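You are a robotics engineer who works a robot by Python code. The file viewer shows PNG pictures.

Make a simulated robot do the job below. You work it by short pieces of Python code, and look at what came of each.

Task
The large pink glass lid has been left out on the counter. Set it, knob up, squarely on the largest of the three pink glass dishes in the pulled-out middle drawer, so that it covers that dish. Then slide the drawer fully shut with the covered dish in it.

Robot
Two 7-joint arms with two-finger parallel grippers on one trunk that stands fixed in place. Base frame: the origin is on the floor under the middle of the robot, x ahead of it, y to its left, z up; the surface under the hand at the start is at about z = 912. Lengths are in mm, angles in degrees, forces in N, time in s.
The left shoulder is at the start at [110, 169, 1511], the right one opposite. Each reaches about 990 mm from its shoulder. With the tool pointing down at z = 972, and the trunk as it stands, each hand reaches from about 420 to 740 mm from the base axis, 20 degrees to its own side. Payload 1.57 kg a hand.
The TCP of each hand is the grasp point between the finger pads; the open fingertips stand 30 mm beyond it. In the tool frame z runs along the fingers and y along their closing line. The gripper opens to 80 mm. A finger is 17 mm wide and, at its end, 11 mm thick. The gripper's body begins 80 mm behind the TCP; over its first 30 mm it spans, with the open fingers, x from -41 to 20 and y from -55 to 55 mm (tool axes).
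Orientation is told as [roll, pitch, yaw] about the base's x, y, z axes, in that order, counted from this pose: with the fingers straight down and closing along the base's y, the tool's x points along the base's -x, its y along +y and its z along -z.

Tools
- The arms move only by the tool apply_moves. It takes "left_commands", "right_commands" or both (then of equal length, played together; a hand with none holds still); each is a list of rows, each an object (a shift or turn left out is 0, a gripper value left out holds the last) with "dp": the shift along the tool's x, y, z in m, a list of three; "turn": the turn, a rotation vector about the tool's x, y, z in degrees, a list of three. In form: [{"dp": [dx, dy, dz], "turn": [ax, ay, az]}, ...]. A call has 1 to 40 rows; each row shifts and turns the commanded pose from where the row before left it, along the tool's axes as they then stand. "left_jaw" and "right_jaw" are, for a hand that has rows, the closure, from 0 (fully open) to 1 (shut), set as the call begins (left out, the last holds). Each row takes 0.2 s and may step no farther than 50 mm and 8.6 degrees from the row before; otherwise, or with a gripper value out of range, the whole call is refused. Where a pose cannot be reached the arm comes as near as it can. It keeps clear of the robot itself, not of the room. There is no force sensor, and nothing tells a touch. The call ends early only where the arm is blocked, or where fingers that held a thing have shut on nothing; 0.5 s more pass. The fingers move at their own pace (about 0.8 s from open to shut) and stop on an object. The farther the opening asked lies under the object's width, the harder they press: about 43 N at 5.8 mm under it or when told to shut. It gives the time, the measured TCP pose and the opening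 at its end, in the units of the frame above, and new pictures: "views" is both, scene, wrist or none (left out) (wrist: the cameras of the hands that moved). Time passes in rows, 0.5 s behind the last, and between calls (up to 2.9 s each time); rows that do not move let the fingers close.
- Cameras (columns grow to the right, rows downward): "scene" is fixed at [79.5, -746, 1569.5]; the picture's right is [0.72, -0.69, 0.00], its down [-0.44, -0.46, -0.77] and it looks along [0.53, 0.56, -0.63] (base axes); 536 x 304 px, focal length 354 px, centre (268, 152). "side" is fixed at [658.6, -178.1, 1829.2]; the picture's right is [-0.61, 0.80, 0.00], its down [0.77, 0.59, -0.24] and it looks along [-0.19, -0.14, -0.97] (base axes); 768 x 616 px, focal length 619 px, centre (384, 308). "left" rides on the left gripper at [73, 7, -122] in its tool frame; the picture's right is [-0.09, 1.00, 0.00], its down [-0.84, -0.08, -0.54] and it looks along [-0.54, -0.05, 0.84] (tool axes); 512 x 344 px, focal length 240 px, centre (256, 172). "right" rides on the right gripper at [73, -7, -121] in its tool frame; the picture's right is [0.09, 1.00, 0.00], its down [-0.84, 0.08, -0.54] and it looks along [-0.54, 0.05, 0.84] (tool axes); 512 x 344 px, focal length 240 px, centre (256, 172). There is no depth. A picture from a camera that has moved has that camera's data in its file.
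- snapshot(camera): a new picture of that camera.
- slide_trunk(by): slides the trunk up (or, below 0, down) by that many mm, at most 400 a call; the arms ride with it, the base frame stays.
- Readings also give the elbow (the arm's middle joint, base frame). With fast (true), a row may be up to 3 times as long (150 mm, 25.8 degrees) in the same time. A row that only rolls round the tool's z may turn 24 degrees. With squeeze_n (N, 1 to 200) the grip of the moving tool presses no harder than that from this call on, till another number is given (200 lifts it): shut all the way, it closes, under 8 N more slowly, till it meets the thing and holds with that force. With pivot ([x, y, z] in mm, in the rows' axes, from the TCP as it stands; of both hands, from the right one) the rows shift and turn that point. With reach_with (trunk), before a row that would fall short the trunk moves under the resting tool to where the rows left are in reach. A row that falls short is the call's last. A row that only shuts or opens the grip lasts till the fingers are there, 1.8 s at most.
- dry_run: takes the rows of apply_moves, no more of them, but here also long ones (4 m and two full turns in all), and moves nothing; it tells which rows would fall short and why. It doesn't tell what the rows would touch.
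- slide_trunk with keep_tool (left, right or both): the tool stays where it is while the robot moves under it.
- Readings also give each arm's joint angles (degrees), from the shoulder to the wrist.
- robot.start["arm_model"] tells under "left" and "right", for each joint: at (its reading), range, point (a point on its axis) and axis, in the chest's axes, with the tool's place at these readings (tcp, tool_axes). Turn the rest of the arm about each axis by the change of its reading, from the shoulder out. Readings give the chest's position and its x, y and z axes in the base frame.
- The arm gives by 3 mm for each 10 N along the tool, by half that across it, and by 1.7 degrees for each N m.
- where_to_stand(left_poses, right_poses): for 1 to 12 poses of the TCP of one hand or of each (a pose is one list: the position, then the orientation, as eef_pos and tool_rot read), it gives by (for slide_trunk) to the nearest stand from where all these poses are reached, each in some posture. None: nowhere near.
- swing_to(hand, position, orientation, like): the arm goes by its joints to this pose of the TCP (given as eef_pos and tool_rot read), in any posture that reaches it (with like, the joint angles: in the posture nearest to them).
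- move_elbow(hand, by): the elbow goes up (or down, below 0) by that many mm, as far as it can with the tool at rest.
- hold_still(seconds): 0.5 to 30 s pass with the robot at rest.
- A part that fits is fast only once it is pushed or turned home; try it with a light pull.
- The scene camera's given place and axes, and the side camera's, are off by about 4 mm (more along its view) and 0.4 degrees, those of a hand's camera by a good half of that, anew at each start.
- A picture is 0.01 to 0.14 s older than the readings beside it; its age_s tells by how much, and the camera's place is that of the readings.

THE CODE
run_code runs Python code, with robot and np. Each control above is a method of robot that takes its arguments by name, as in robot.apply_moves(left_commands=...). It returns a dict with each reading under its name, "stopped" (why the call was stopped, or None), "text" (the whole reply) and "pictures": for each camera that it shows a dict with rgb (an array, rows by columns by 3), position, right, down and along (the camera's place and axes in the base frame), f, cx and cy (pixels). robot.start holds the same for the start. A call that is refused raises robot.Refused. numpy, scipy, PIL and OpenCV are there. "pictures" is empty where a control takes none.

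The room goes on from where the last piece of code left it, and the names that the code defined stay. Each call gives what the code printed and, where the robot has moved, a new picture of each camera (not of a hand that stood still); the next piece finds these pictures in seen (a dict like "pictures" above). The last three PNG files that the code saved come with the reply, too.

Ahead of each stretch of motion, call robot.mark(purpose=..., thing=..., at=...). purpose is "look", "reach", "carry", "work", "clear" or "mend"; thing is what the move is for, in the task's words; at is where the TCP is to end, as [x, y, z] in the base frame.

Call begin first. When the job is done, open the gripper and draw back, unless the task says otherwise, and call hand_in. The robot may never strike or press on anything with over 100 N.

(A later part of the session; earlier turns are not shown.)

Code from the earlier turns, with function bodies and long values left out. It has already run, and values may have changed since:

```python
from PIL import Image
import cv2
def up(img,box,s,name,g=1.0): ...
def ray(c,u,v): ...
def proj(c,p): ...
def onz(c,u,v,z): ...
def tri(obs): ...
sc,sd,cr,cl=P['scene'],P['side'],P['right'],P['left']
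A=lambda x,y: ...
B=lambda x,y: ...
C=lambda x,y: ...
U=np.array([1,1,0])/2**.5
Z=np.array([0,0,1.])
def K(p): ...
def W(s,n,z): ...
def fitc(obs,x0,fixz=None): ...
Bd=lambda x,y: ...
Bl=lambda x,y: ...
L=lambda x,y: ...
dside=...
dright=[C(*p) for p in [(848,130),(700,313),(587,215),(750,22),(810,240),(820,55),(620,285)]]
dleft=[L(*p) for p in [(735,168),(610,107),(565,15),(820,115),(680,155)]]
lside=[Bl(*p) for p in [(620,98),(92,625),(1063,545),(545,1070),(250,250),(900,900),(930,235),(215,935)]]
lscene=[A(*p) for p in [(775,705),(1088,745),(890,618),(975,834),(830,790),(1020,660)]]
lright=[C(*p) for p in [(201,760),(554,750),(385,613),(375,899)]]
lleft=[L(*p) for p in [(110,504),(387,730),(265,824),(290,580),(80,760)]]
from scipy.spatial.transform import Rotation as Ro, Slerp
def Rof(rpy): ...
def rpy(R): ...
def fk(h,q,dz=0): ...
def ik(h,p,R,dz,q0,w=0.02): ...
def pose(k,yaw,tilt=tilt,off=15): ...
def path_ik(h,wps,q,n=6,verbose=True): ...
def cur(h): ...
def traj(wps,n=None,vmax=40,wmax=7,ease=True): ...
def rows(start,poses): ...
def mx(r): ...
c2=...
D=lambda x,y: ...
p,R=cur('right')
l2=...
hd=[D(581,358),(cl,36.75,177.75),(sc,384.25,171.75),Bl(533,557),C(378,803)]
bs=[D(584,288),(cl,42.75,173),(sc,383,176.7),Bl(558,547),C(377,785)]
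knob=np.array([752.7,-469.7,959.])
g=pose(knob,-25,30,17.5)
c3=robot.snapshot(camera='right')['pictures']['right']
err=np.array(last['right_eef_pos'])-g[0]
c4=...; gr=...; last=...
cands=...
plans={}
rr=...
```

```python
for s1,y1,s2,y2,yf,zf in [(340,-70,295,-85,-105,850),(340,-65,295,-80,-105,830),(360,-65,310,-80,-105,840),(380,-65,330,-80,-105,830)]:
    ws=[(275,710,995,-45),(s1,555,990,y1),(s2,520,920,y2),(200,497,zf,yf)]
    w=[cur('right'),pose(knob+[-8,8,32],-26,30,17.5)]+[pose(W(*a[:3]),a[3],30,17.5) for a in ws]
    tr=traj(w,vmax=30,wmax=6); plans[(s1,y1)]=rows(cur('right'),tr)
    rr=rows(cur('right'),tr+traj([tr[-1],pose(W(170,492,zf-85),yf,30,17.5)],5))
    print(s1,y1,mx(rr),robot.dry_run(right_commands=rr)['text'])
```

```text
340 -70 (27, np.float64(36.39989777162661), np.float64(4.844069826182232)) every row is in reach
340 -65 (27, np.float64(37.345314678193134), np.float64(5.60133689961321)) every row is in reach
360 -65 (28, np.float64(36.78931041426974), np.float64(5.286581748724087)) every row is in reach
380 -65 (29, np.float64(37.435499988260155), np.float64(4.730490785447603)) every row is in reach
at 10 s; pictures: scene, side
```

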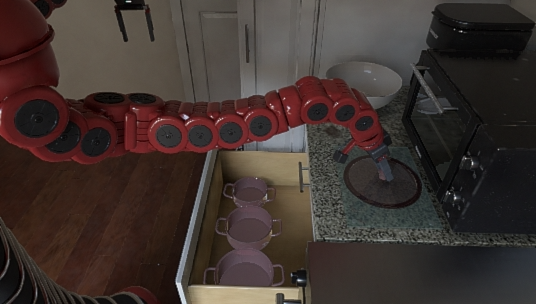

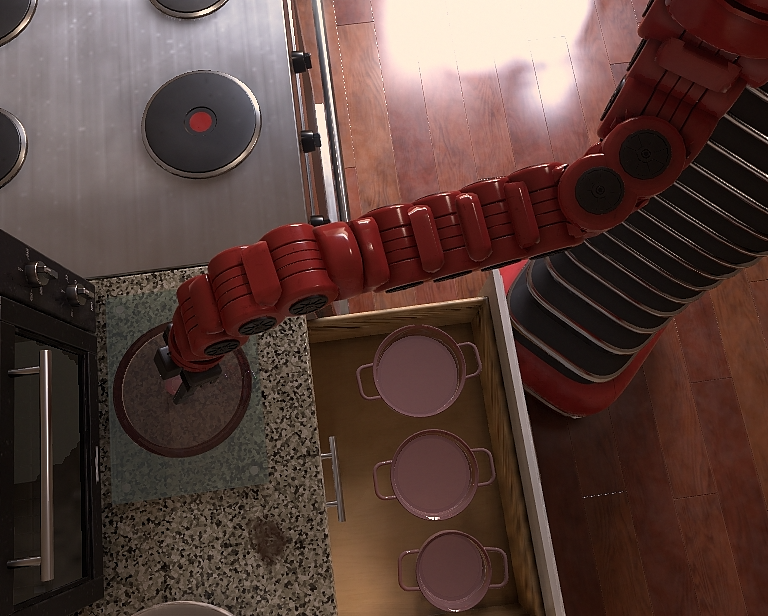

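```python
robot.mark(purpose='carry',thing='the large pink glass lid, onto the largest dish',at=[float(x) for x in pose([468,-228.3,555],-105,30,17.5)[0]])
rr=plans[(340,-65)]
last=robot.apply_moves(right_commands=rr[:3],views='wrist'); c5=last['pictures']['right']
print(last['right_eef_pos'],last['right_width'],last['stopped'])
m=cv2.matchTemplate(c5['rgb'][90:190,215:300],c4['rgb'][110:165,238:274],cv2.TM_CCOEFF_NORMED); _,mv,_,ml=cv2.minMaxLoc(m); print(mv,ml)
up(c5['rgb'],(0,0,512,280),3,'a.png',0.6)
if last['right_width']>27 and abs(ml[0]-23)<=3 and abs(ml[1]-20)<=3:
    last=robot.apply_moves(right_commands=rr[3:],views='wrist'); print(last['text'])
    up(last['pictures']['right']['rgb'],(0,0,512,280),3,'b.png',0.6)
```

```text
[732.2, -448.1, 1007.4] 28.5 None
0.931887149810791 (23, 20)
time: 19.4
left_eef_pos: [576.3, 433.3, 1110.3]
left_tool_rot: [0.0, 0.4, 49.9]
left_width: 79.9
left_joint angles: [80.6, 36.1, -31.6, 5.5, 18.9, -39.7, 40.8]
left_elbow: [386.1, 406.1, 1326.0]
right_eef_pos: [496.6, -202.9, 845.3]
right_tool_rot: [0.0, -29.8, -104.9]
right_width: 28.5
right_joint angles: [11.0, 7.2, -30.5, 21.8, -91.8, -36.9, 85.2]
right_elbow: [342.3, -30.3, 1043.6]
right joints allow a turn about the tool's z of: [80.0, -260.0]
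trunk travel left (down, up): [-694.0, 196.0]
chest position: [3.5, 1.7, 1294.5]
chest axes: [[1.0, 0.0, -0.003], [0.0, 1.0, -0.0009], [0.003, 0.0009, 1.0]]
at 19 s; pictures: scene, right, side, a.png, b.png
```

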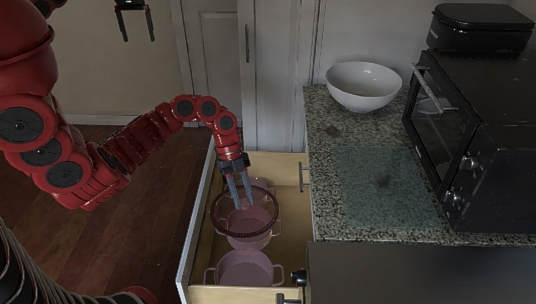

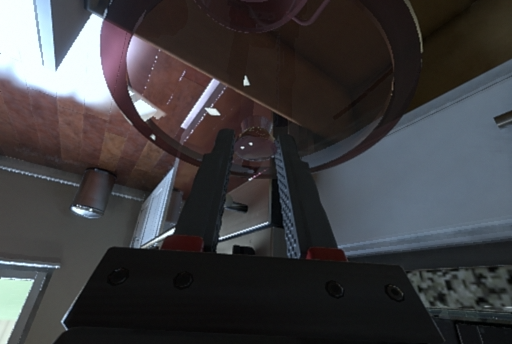

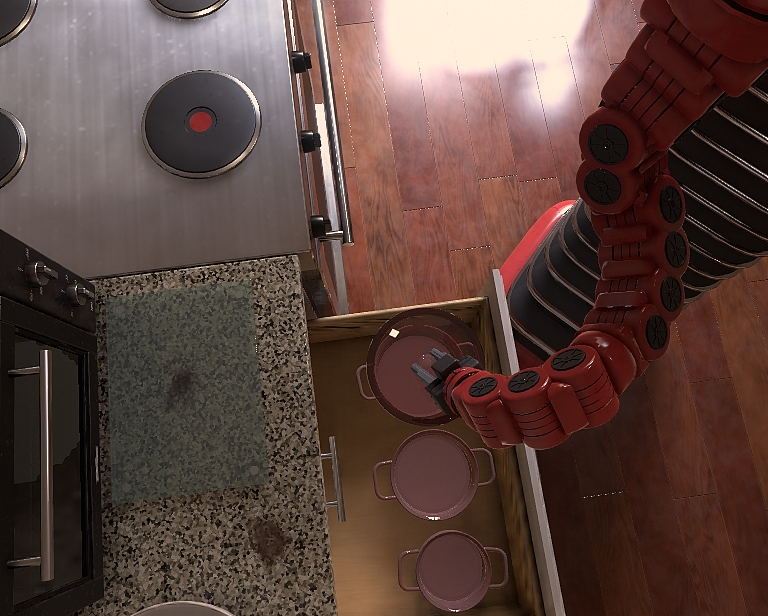

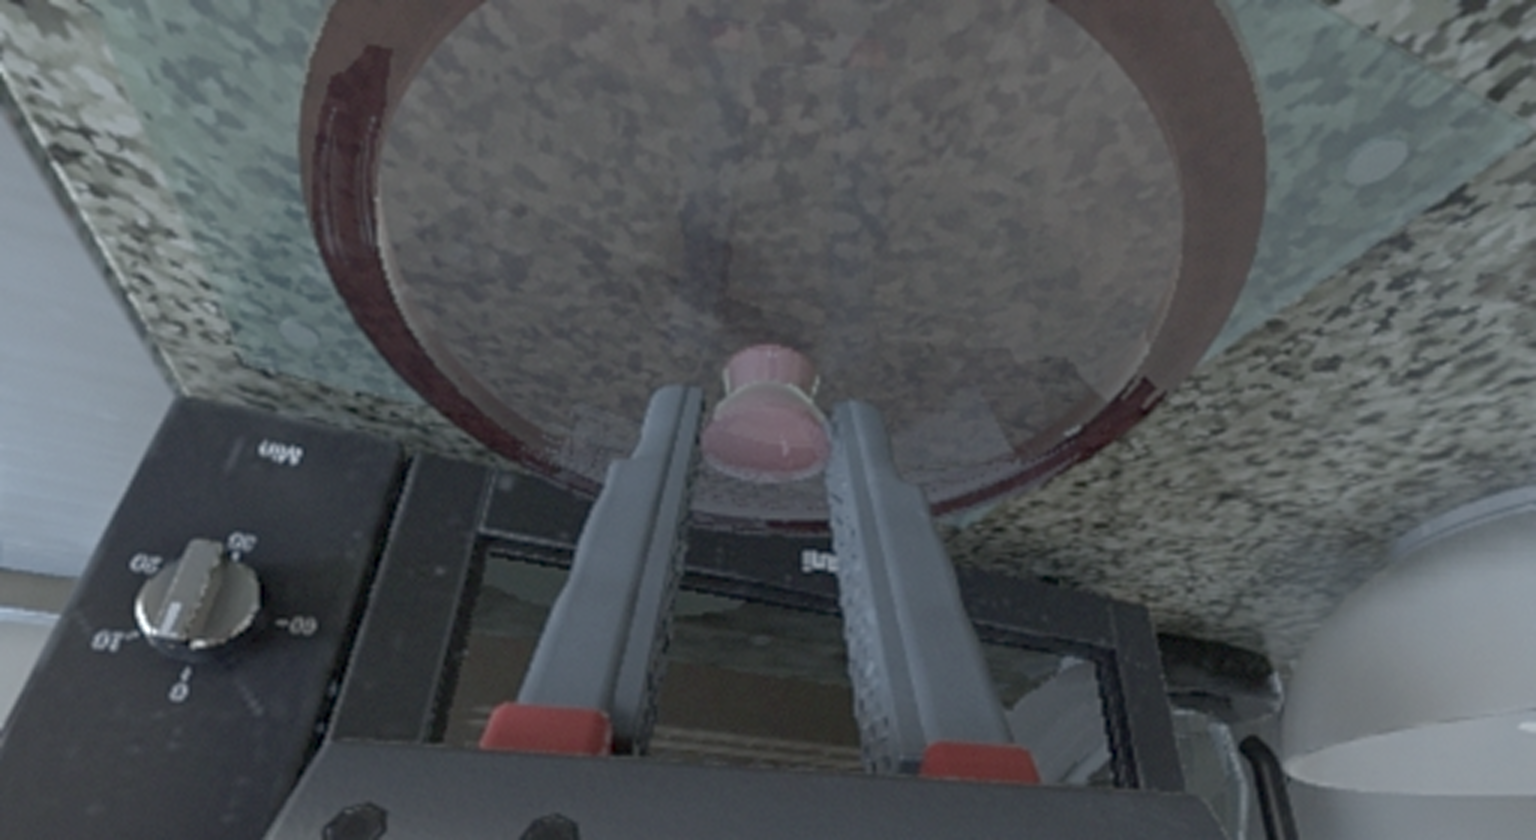

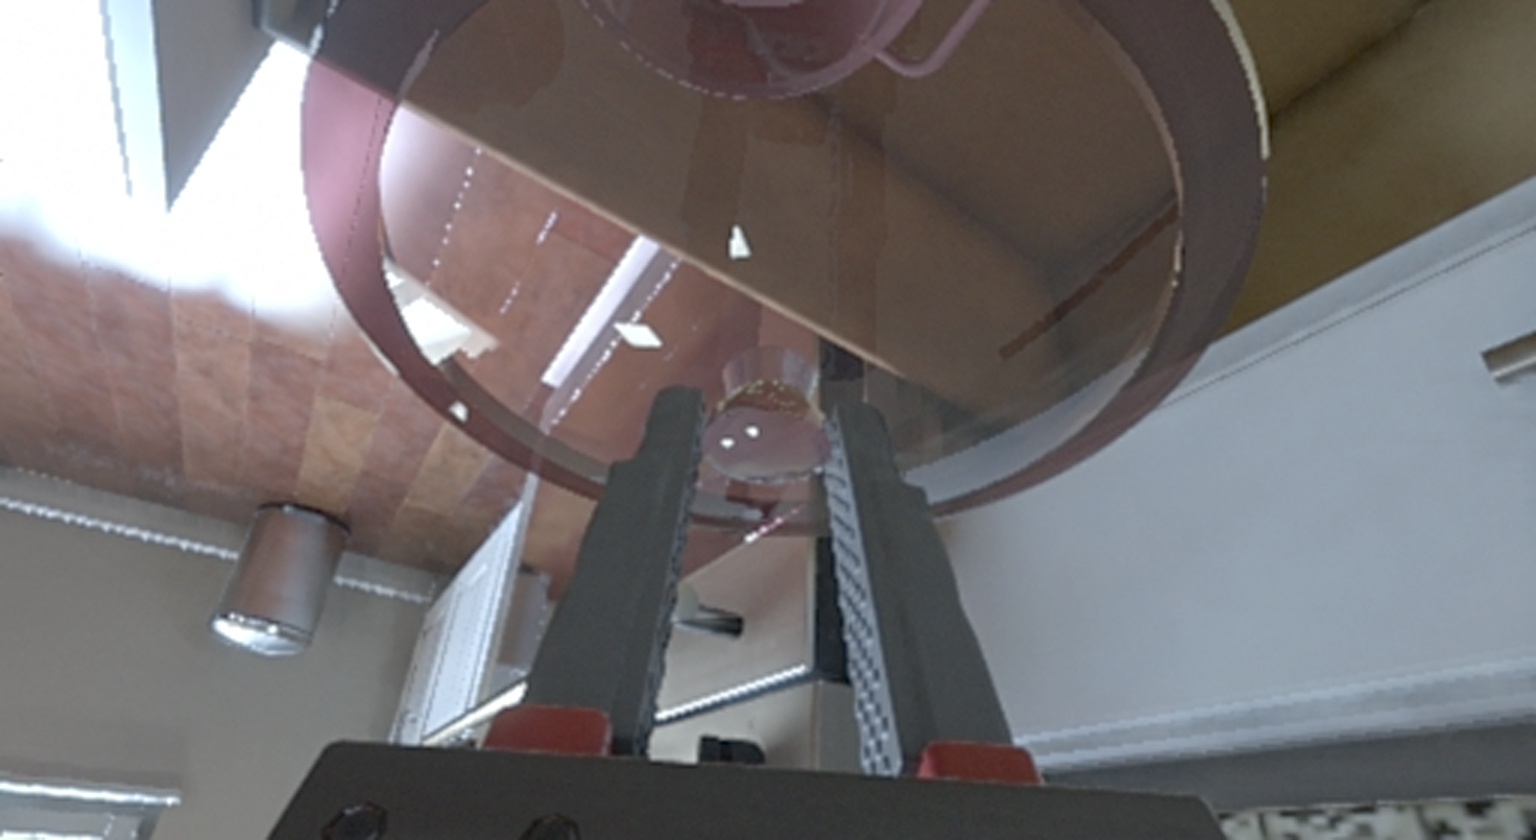

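```python
q=np.array(last['right_joint angles'])
pts,_=fk('right',q,-131); print(np.array([K(p) for p in pts]))
P2=dict(seen)
for a,b in [((186,107),(568,358)),((207,106),(524,381)),((226,122),(482,386))]:
    p,e=tri([(sc,*a),(sd,*b)]); print(K(p),e)
im=cv2.resize((255*(seen['scene']['rgb']/255.)**.6).astype(np.uint8),None,fx=3,fy=3,interpolation=cv2.INTER_CUBIC)
for p in pts: cv2.circle(im,tuple((proj(sc,p)*3).astype(int)),5,(0,255,0),-1)
Image.fromarray(im).save('a.png')
for dd in (60,100,130,160,190):
    rr=rows(cur('right'),traj([cur('right'),pose(W(170,492,830-dd),-105,30,17.5)],8))
    qq,e=ik('right',*pose(W(170,492,830-dd),-105,30,17.5),-131,q); pp,_=fk('right',qq,-131-(277-dd))
    print(dd,robot.dry_run(right_commands=rr)['text'],qq,round(e,1),K(pp[3]),K(pp[4]),K(pp[5]))
```

```text
[[ -41.3  197.8 1380.3]
 [   8.6  271.9 1232.3]
 [   1.7  322.7 1135.7]
 [ 206.8  273.6 1047.2]
 [ 239.1  316.9 1067. ]
 [ 277.5  451.  1030.8]
 [ 251.8  465.9  978.7]
 [ 185.4  504.3  844. ]]
[ 255.4  365.9 1110.8] [array([-1.3, -0.3]), array([-2.6,  0.7])]
[ 273.8  416.4 1102. ] [array([0.1, 0. ]), array([ 0.2, -0.1])]
[ 269.   459.8 1058.3] [array([-0.3, -0. ]), array([-0.5,  0.1])]
60 every row is in reach [  9.8   5.3 -27.1  20.8 -83.6 -35.2  93.2] 0.0 [189.1 266.  798.2] [225.9 308.7 810. ] [270.7 433.9 754.4]
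100 every row is in reach [  9.6   5.2 -23.7  19.1 -75.1 -34.3 100.6] 0.0 [178.  278.4 817.5] [218.9 318.5 823.4] [270.7 433.9 754.4]
130 every row is in reach [  8.6   5.4 -20.8  17.5 -68.2 -33.5 106.8] 0.0 [170.9 290.6 833.5] [214.8 327.8 834.3] [270.7 433.9 754.4]
160 every row is in reach [  6.1   6.1 -17.3  15.6 -60.1 -32.5 113.5] 0.0 [166.2 305.5 851. ] [212.7 339.  846.1] [270.7 433.9 754.4]
190 every row is in reach [  1.    7.1 -12.6  13.5 -50.  -31.1 120.9] 0.0 [166.2 323.2 870.9] [214.4 352.2 859. ] [270.7 433.9 754.4]
at 19 s; pictures: scene, side, a.png
```

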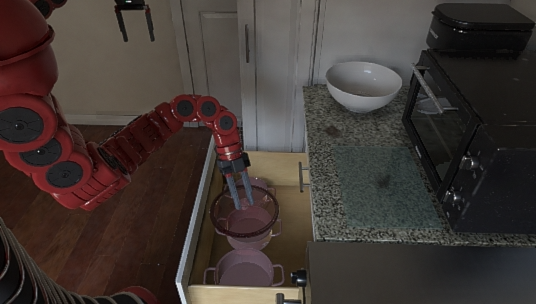

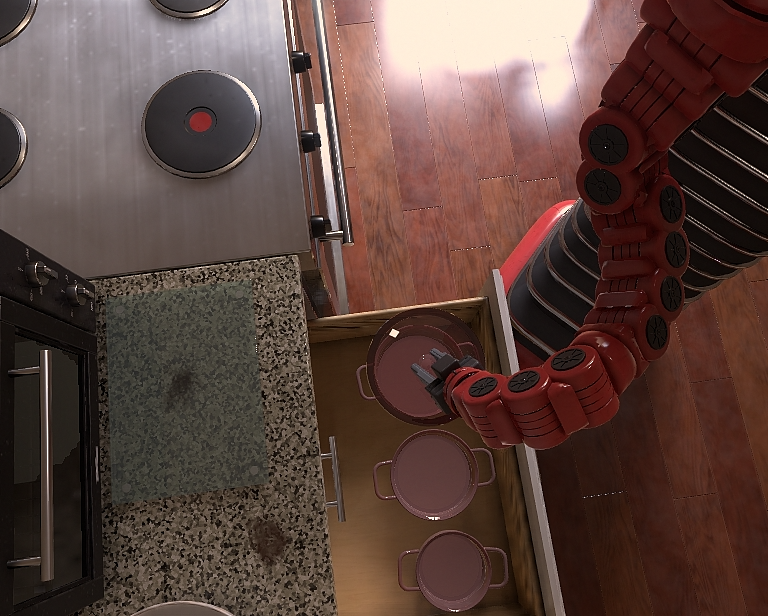

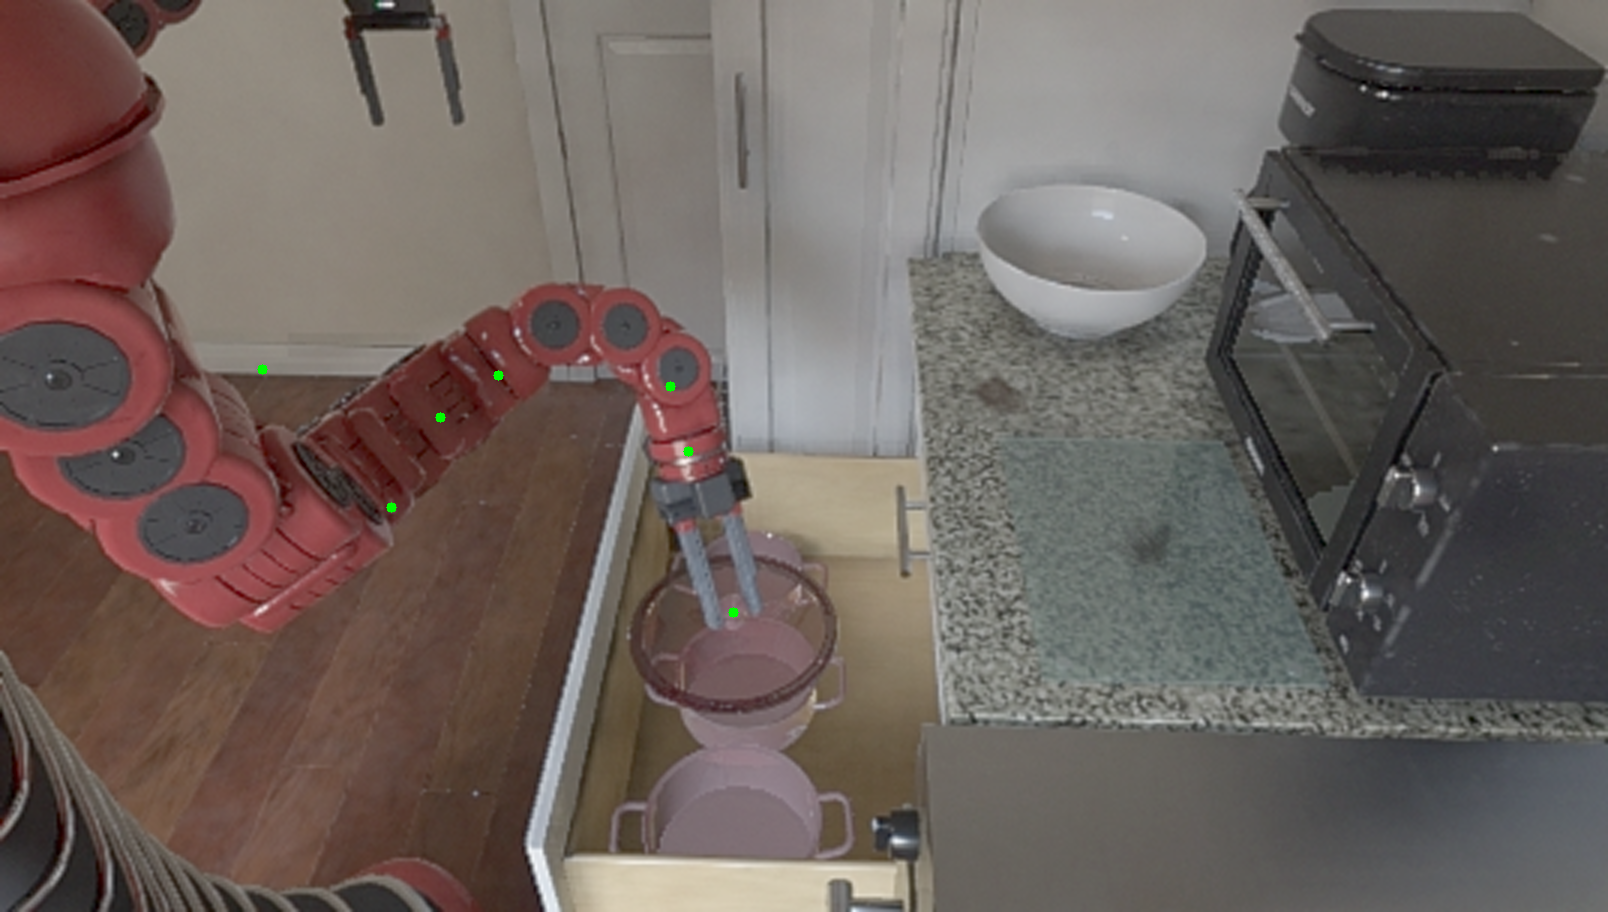

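```python
E=lambda x,y:(c3,140+x/5,40+y/5)
for z in (957,960,963): print(fitc([E(466,535),E(690,545),E(578,610),E(500,585),E(655,595)],[750,-470,z,15],z)[0])
F=lambda x,y:(c4,x/3,y/3)
for z in (927,930,933): print(fitc([F(301,150),F(330,0),F(400,375),F(540,475),F(765,533),F(1000,497),F(1170,390),F(1267,170),F(1228,0)],[750,-470,z,100],z))
kt=gr[1].T@(knob-gr[0]); upv=gr[1].T@Z; print(kt,upv)
def posek(k,dyaw):
    R=Ro.from_euler('z',dyaw,degrees=True).as_matrix()@gr[1]
    return np.array(k,float)-R@kt,R
last=robot.slide_trunk(by=-150); print(last['right_eef_pos'],last['stopped'])
dish=np.array([468,-228.3,523.4]); print(K(dish))
tgt=posek(dish+U*6+[0,0,30+26],-80)
rr=rows(cur('right'),traj([cur('right'),tgt],7)); d=robot.dry_run(right_commands=rr)['text']; print(d)
if 'every row' in d:
    last=robot.apply_moves(right_commands=rr); print(last['text'],tgt[0])
    Q={k:robot.snapshot(camera=k)['pictures'][k] for k in ('scene','side','right')}
    up(Q['right']['rgb'],(0,0,512,280),3,'a.png',0.6); up(Q['side']['rgb'],(340,300,500,440),8,'b.png',0.6); up(Q['scene']['rgb'],(170,184,320,304),8,'c.png',0.6)
```

```text
[ 755.1 -470.7  957.    15. ]
[ 750.7 -468.9  960.    14.5]
[ 746.4 -467.1  963.    13.9]
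(array([ 756.4, -471.6,  917.2,  102.3]), array([-1.1,  0.4,  0.3,  0.6,  1. ,  0.2, -0.4, -1.1,  1. ]))
(array([ 753.2, -470.3, -357.7,   99.7]), array([-1.1,  0.4,  0.3,  0.6,  1. ,  0.2, -0.4, -1.1,  1. ]))
(array([ 750. , -469. ,  923.1,   97.2]), array([-1.1,  0.4,  0.3,  0.6,  1. ,  0.2, -0.4, -1.1,  1. ]))
[-1.6 -1.5 18.1] [-0.5 -0.  -0.9]
[496.4, -203.6, 694.8] None
[169.5 492.4 523.4]
every row is in reach
time: 23.6
left_eef_pos: [575.5, 434.7, 958.5]
left_tool_rot: [0.0, 0.5, 49.9]
left_width: 79.9
left_joint angles: [80.7, 36.4, -31.7, 5.2, 19.6, -39.5, 40.8]
left_elbow: [383.2, 404.8, 1178.1]
right_eef_pos: [477.1, -214.5, 594.3]
right_tool_rot: [-0.1, -29.9, -105.3]
right_width: 28.5
right_joint angles: [17.2, 4.4, -26.7, 19.2, -81.5, -33.0, 95.3]
right_elbow: [318.7, -47.3, 838.5]
right joints allow a turn about the tool's z of: [70.0, -270.0]
trunk travel left (down, up): [-544.0, 346.0]
chest position: [2.8, 0.7, 1143.9]
chest axes: [[1.0, 0.0, -0.0028], [0.0, 1.0, -0.0009], [0.0028, 0.0009, 1.0]] [ 476.4 -214.5  594.3]
at 24 s; pictures: scene, right, left, side, a.png, b.png, c.png
```

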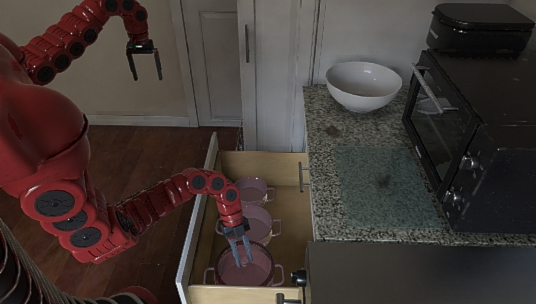

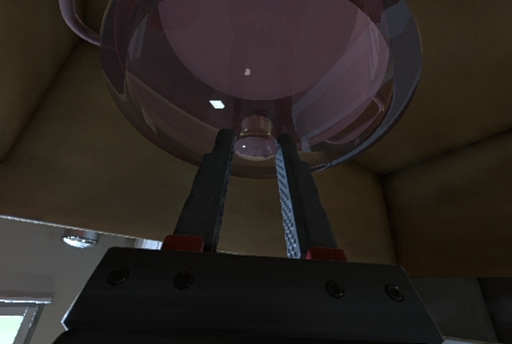

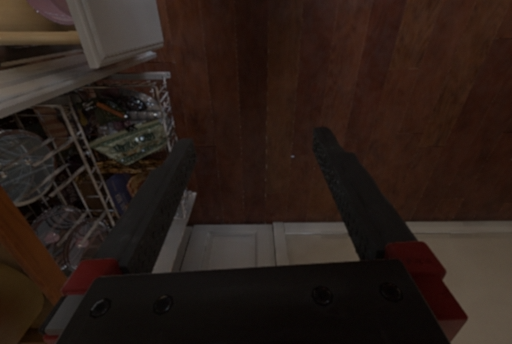

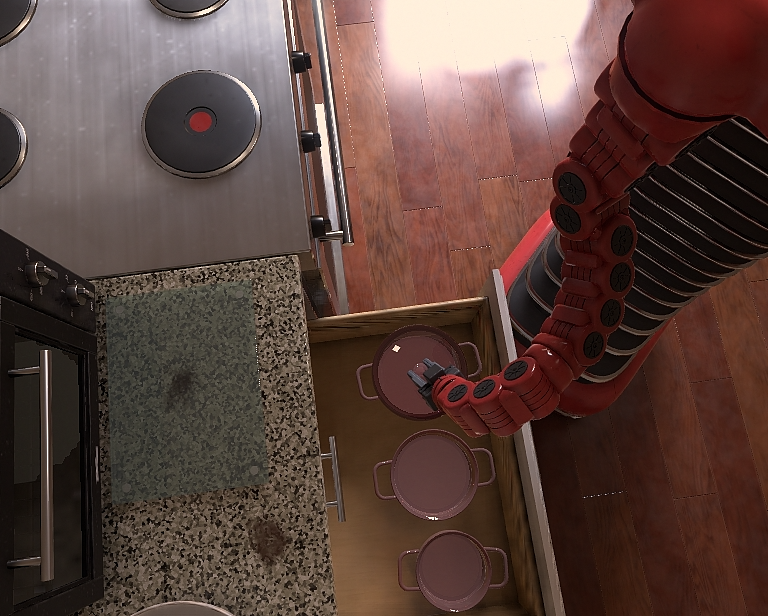

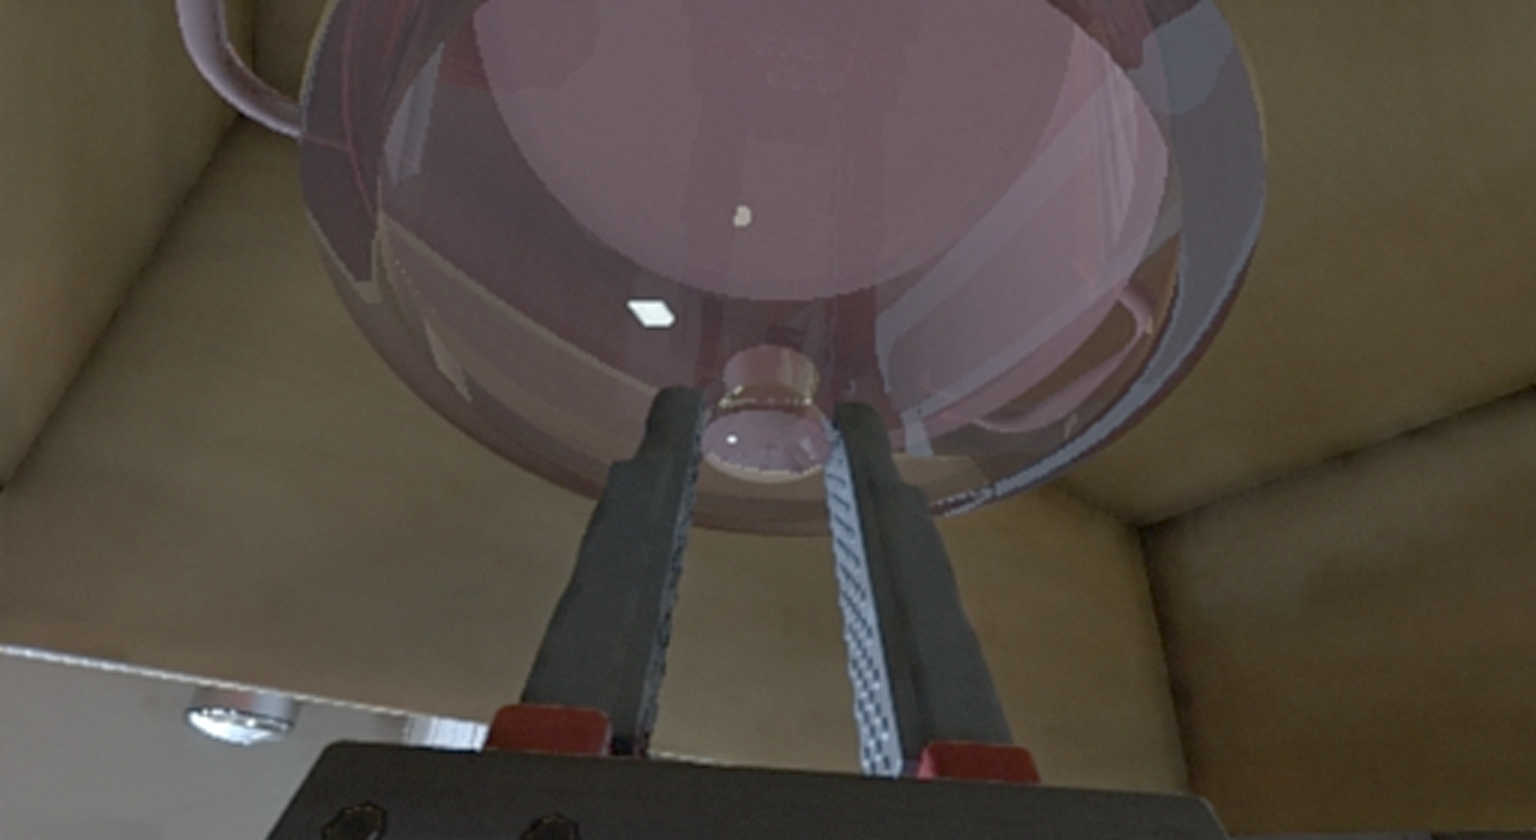

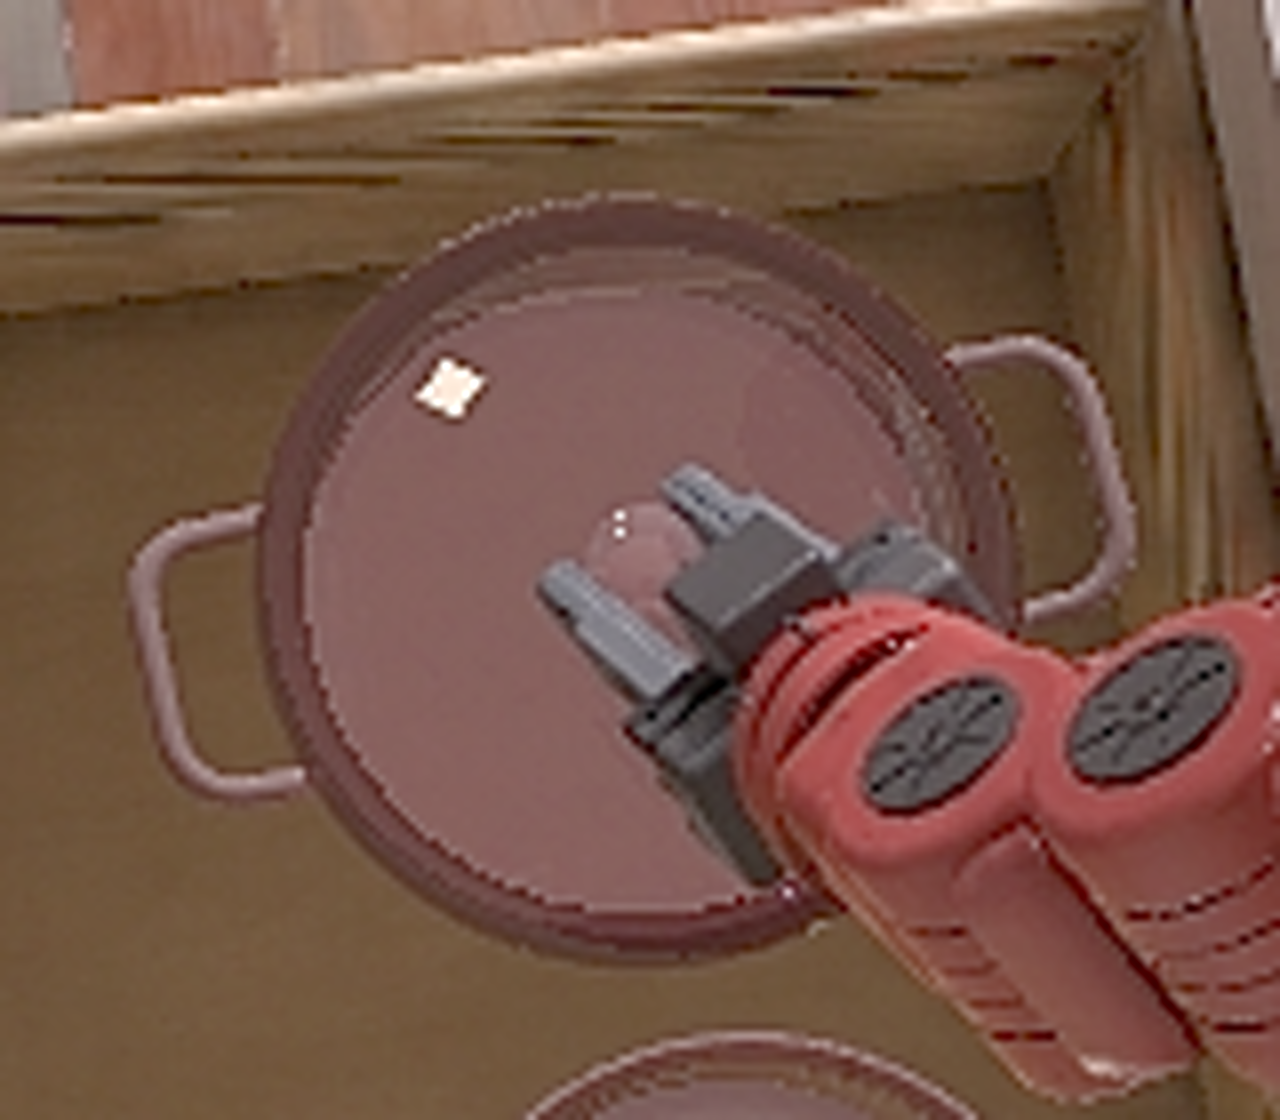

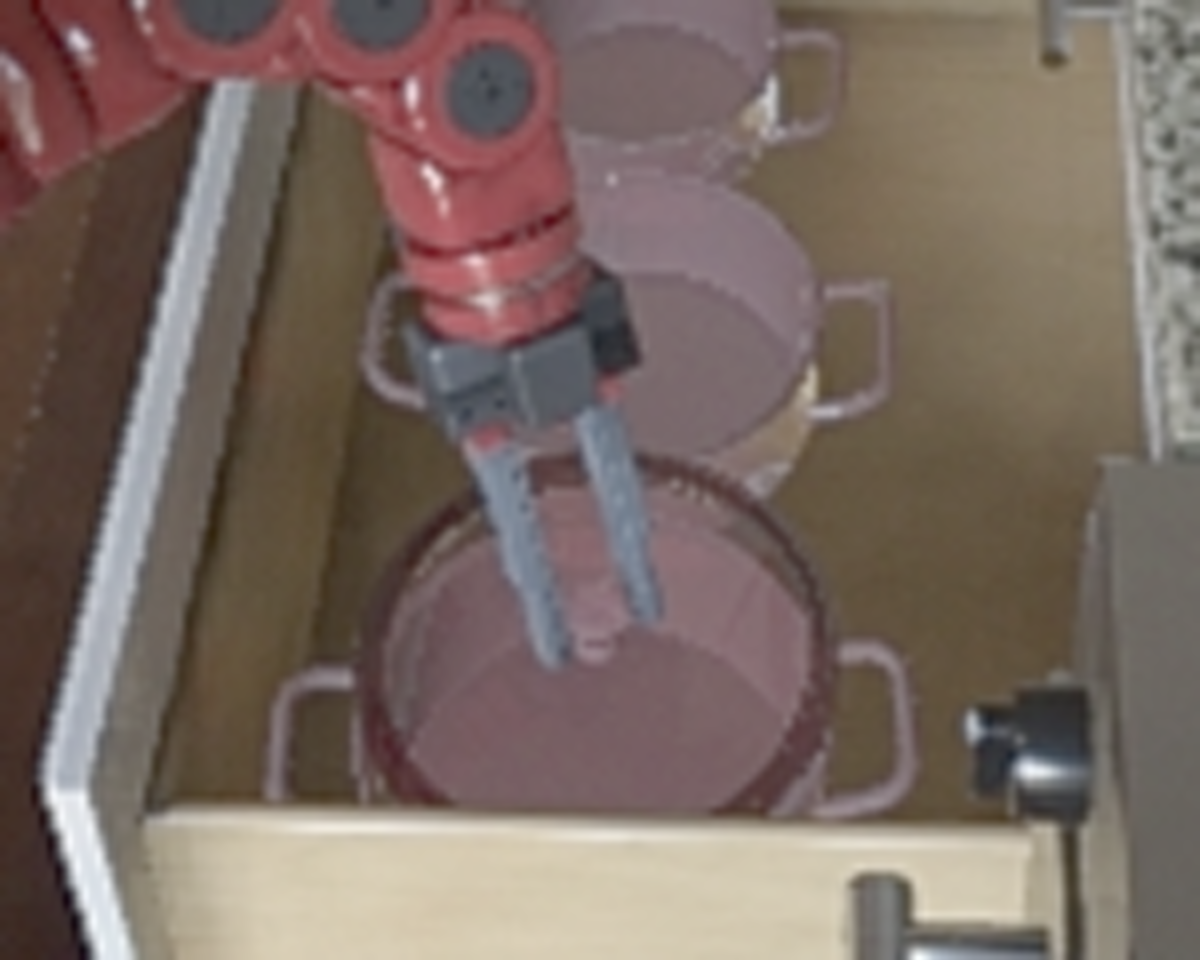

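```python
ls=[Bd(*a) for a in [(630,198),(254,575),(1020,570),(645,968),(310,785),(950,355),(345,335),(800,243),(460,925),(810,935)]]
G=lambda x,y:(sc,170+x/8,184+y/8)
lc=[G(*a) for a in [(353,680),(838,670),(595,450),(400,560),(470,485),(720,475),(800,560),(390,795),(790,795)]]
print('lid',fitc(ls+lc,[470,-225,550,99]))
p,R=cur('right'); k=p+R@kt; print('knob by arm',k,R@upv*100)
H=lambda x,y:(Q['right'],x/3,y/3)
dr=[H(*a) for a in [(341,70),(348,145),(375,212),(1167,160),(1150,245),(1118,295),(1040,365),(960,405),(1160,90)]]
lr_=[H(*a) for a in [(301,150),(330,0),(400,375),(540,475),(765,535),(1000,497),(1170,390),(1267,170),(1228,0)]]
for z in (520,523,526): print('dish',z,fitc(dr,[468,-228,z,98],z))
print('lid',fitc(lr_,[468,-228,550,98],k[2]-29))
im=cv2.resize((255*np.clip(Q['right']['rgb'][:200,80:440]/110.,0,1)**.8).astype(np.uint8),None,fx=4,fy=4,interpolation=cv2.INTER_CUBIC)
for a in np.radians(np.arange(0,360,5)):
    u=(proj(Q['right'],dish+98.1*np.array([np.cos(a),np.sin(a),0]))-[80,0])*4; cv2.circle(im,tuple(u.astype(int)),2,(0,255,0),-1)
Image.fromarray(im).save('a.png')
```

```text
lid (array([ 475.7, -223.7,  557.6,   99.1]), array([ 0.6,  0.3, -0.7, -0.2,  0.5,  0.5,  0.2, -0.5,  0.4,  0.3,  0. ,
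       -0.8,  0.5, -0.7,  0.7,  0.2, -1.8,  0. , -0.3]))
knob by arm [ 472.9 -224.1  579.4] [ -0.2   0.2 100. ]
dish 520 (array([ 466.6, -223.7,  520. ,   94.9]), array([ 0.1,  0.8, -0.6,  0.5,  3.6,  2.5, -0.8, -3.8, -3.1]))
dish 523 (array([ 467.3, -221. ,  523. ,   92.9]), array([ 0.1,  0.8, -0.6,  0.5,  3.6,  2.5, -0.8, -3.8, -3.1]))
dish 526 (array([ 468.1, -218.4, 2765.5,   90.9]), array([ 0.1,  0.8, -0.6,  0.5,  3.6,  2.5, -0.8, -3.8, -3.1]))
lid (array([ 473.3, -224. ,  544. ,   98.5]), array([-1.2,  0.4,  0.2,  0.6,  1.6,  0.1, -0.5, -1.2,  1.1]))
at 24 s; pictures: a.png
```

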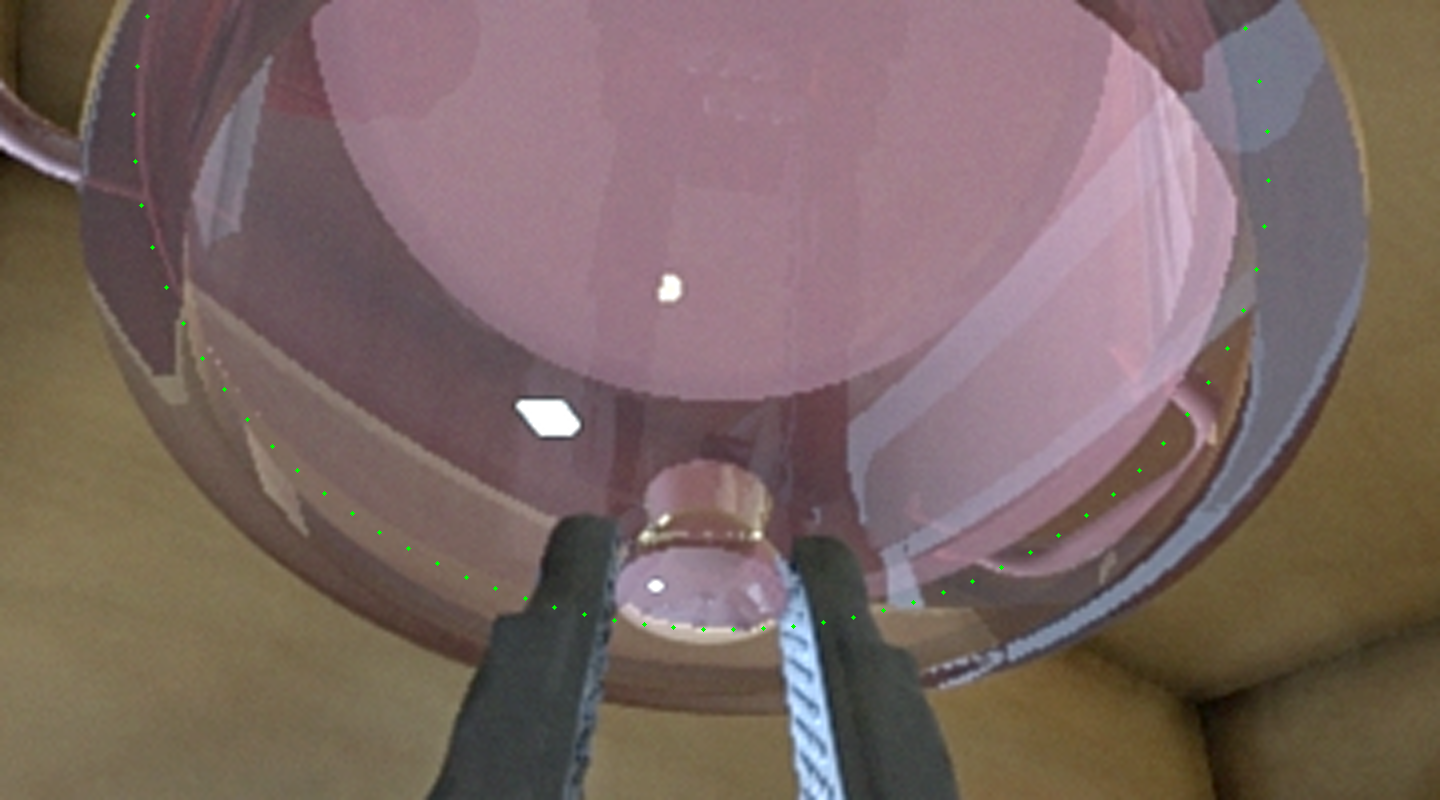

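```python
ims=[robot.snapshot(camera='right')['pictures']['right']['rgb'].astype(float) for i in range(6)]
av=np.mean(ims,0)
def up2(img,box,s,name,lo,hi):
    x0,y0,x1,y1=box
    im=cv2.resize(img[y0:y1,x0:x1].astype(np.float32),None,fx=s,fy=s,interpolation=cv2.INTER_CUBIC)
    Image.fromarray((255*np.clip((im-lo)/(hi-lo),0,1)).astype(np.uint8)).save(name)
up2(av,(90,0,250,180),7,'a.png',15,70); up2(av,(270,0,430,180),7,'b.png',15,90)
up2(P2['right']['rgb'],(170,0,350,60),8,'c.png',10,90)
```

```text
at 24 s; pictures: a.png, b.png, c.png
```

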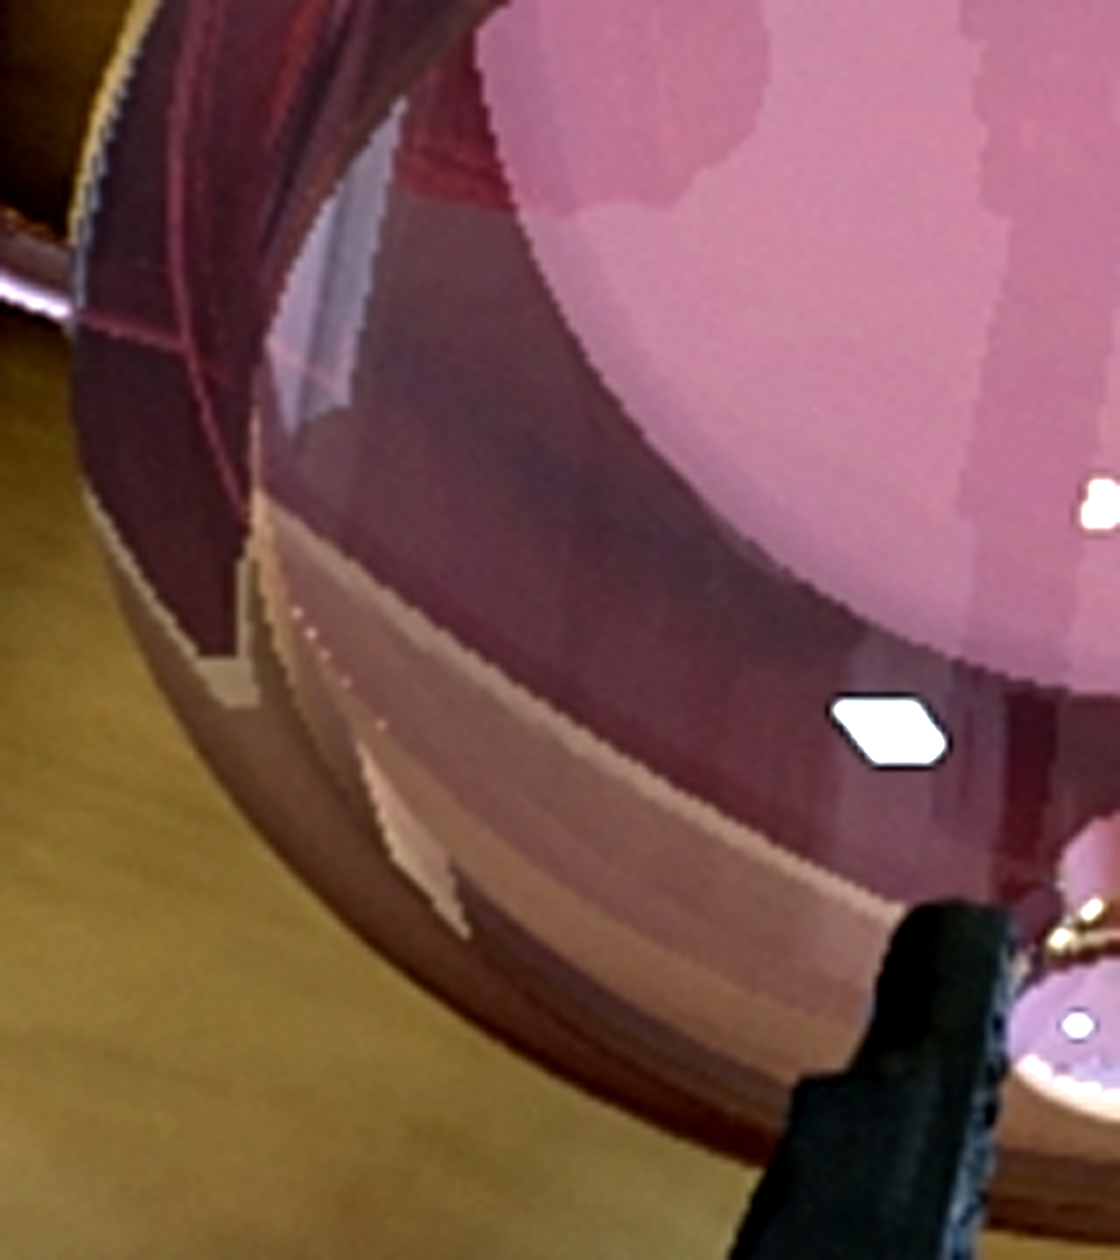

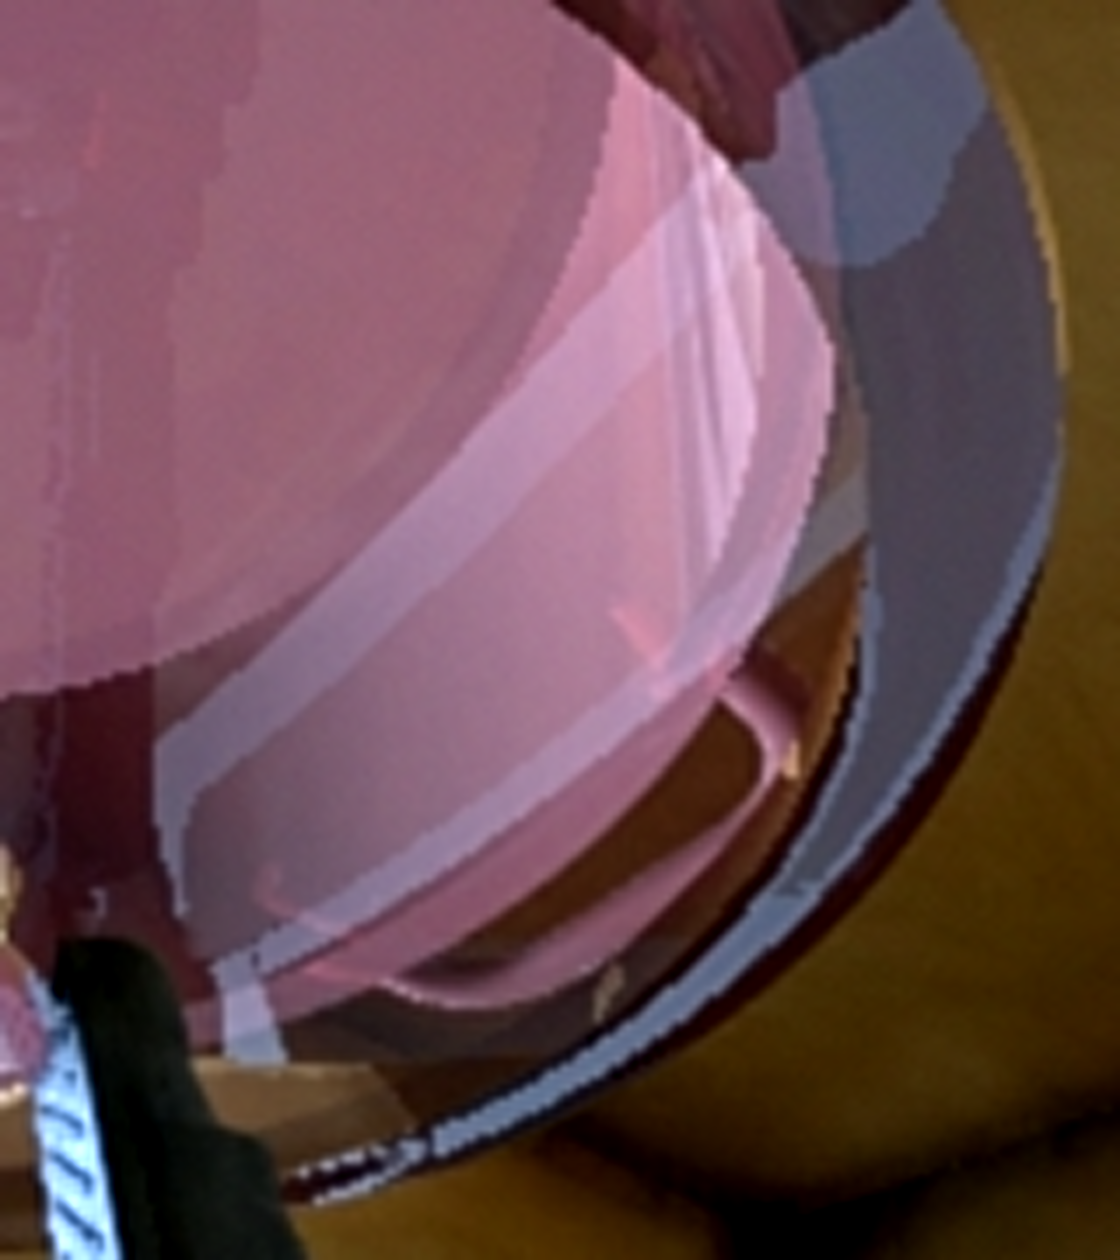

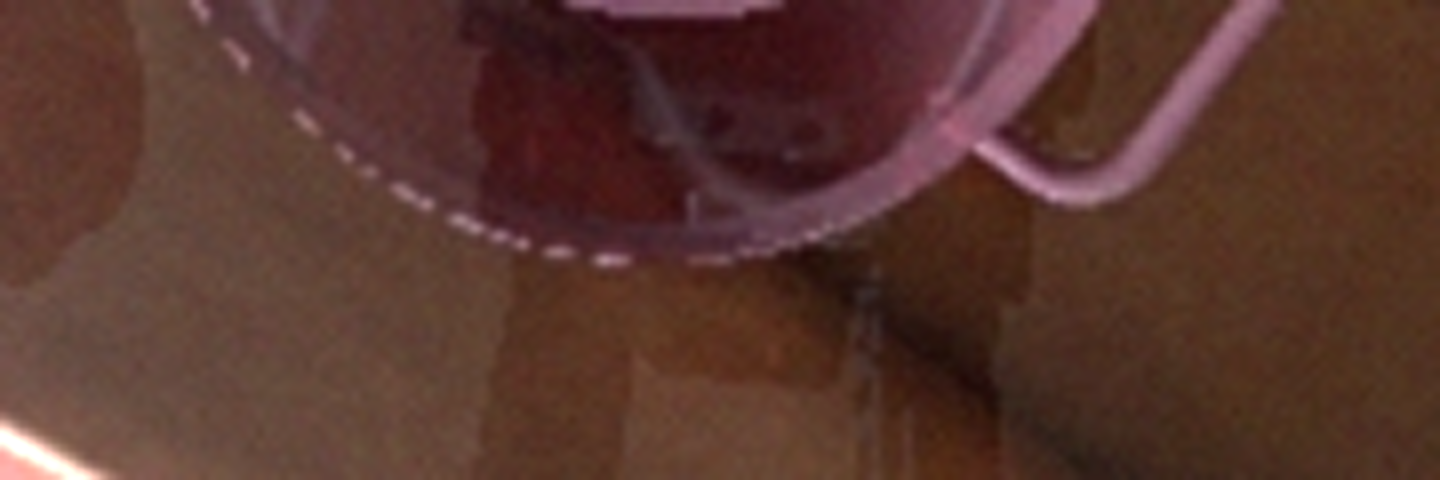

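```python
Ha=lambda x,y:(Q['right'],90+x/7,y/7); Hb=lambda x,y:(Q['right'],270+x/7,y/7); Hc=lambda x,y:(P2['right'],170+x/8,y/8)
dr=[Ha(*a) for a in [(178,50),(167,200),(185,360),(240,510),(375,730),(530,865),(700,965),(840,1020)]]+[Hb(*a) for a in [(775,0),(822,140),(834,370),(795,560),(720,700),(570,870),(400,980),(200,1040)]]
d2=[Hc(*a) for a in [(190,5),(300,130),(460,228),(615,267),(800,252),(920,190),(1095,20)]]
print(fitc(dr+d2,[468,-228,520,98]))
for z in (514,517,520): print(z,fitc(dr,[468,-228,z,98],z))
print(fitc(dr+d2+dright+dleft,[468,-228,520,98])[0])
for z in (548,550,552): print('lid',z,fitc(lr_,[468,-228,550,98],z)[0], fitc(ls,[468,-228,550,98],z)[0])
for z in (514,517,520): print('dish side',z,fitc(dside,[468,-228,z,98],z)[0])
```

```text
(array([ 465.3, -230.4,  517.6,   98.6]), array([ 1.1,  0.2,  0.1, -0.8,  0.3, -0.5, -0.8, -0.9, -0.7, -0.5, -0.7,
        0.6,  0.6,  1.3,  1.2, -1.1, -0.6, -0.2, -0.4, -0.2,  0.7,  0.2,
        0.6]))
514 (array([ 464.3, -233.8,  511.5,  101. ]), array([ 1. ,  0.2, -0. , -0.8,  0.3, -0.5, -0.8, -1. , -0.7, -0.4, -0.6,
        0.7,  0.6,  1.3,  1.2, -1.1]))
517 (array([ 465.1, -231. ,  522.5,   99. ]), array([ 1. ,  0.2, -0. , -0.8,  0.3, -0.5, -0.8, -1. , -0.7, -0.4, -0.6,
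        0.7,  0.6,  1.3,  1.2, -1.1]))
520 (array([ 465.8, -228.2,  525.7,   97. ]), array([ 1. ,  0.2, -0. , -0.8,  0.3, -0.5, -0.8, -1. , -0.7, -0.4, -0.6,
        0.7,  0.6,  1.3,  1.2, -1.1]))
[ 465.5 -230.   518.3   98.2]
lid 548 [ 472.7 -226.7  550.   100.6] [ 474.7 -224.6  550.   100.1]
lid 550 [ 473.2 -224.4  539.8   98.9] [ 475.  -224.5  550.   100. ]
lid 552 [ 473.7 -222.2  538.2   97.2] [ 475.3 -224.5  550.    99.8]
dish side 514 [  467.1  -228.6 -1700.3    99.3]
dish side 517 [ 467.6 -228.5  517.    99. ]
dish side 520 [ 468.  -228.4  520.    98.8]
at 24 s; pictures: none, as the robot has not moved
```

```python
p,R=cur('right')
ps=[(p+np.array(d),R) for d in [(-3,-2,-4),(-6.3,-4.2,-11),(-7.6,-5,-18),(-7.6,-5,-23),(-7.6,-5,-27),(-7.6,-5,-29.5),(-7.6,-5,-30.5)]]
last=robot.apply_moves(right_commands=rows((p,R),ps)); print(last['right_eef_pos'],last['right_tool_rot'],last['right_width'],last['right_elbow'],last['stopped'],ps[-1][0])
Q2={k:robot.snapshot(camera=k)['pictures'][k] for k in ('scene','side','right')}
up2(Q2['right']['rgb'],(80,0,440,200),4,'a.png',10,90); up(Q2['side']['rgb'],(340,300,500,440),8,'b.png',0.6); up(Q2['scene']['rgb'],(170,184,320,304),8,'c.png',0.6)
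```

```text
[469.9, -220.0, 568.4] [-0.1, -30.2, -105.3] 28.5 [312.1, -58.0, 824.8] None [ 469.5 -219.5  563.8]
at 25 s; pictures: scene, right, side, a.png, b.png, c.png
```

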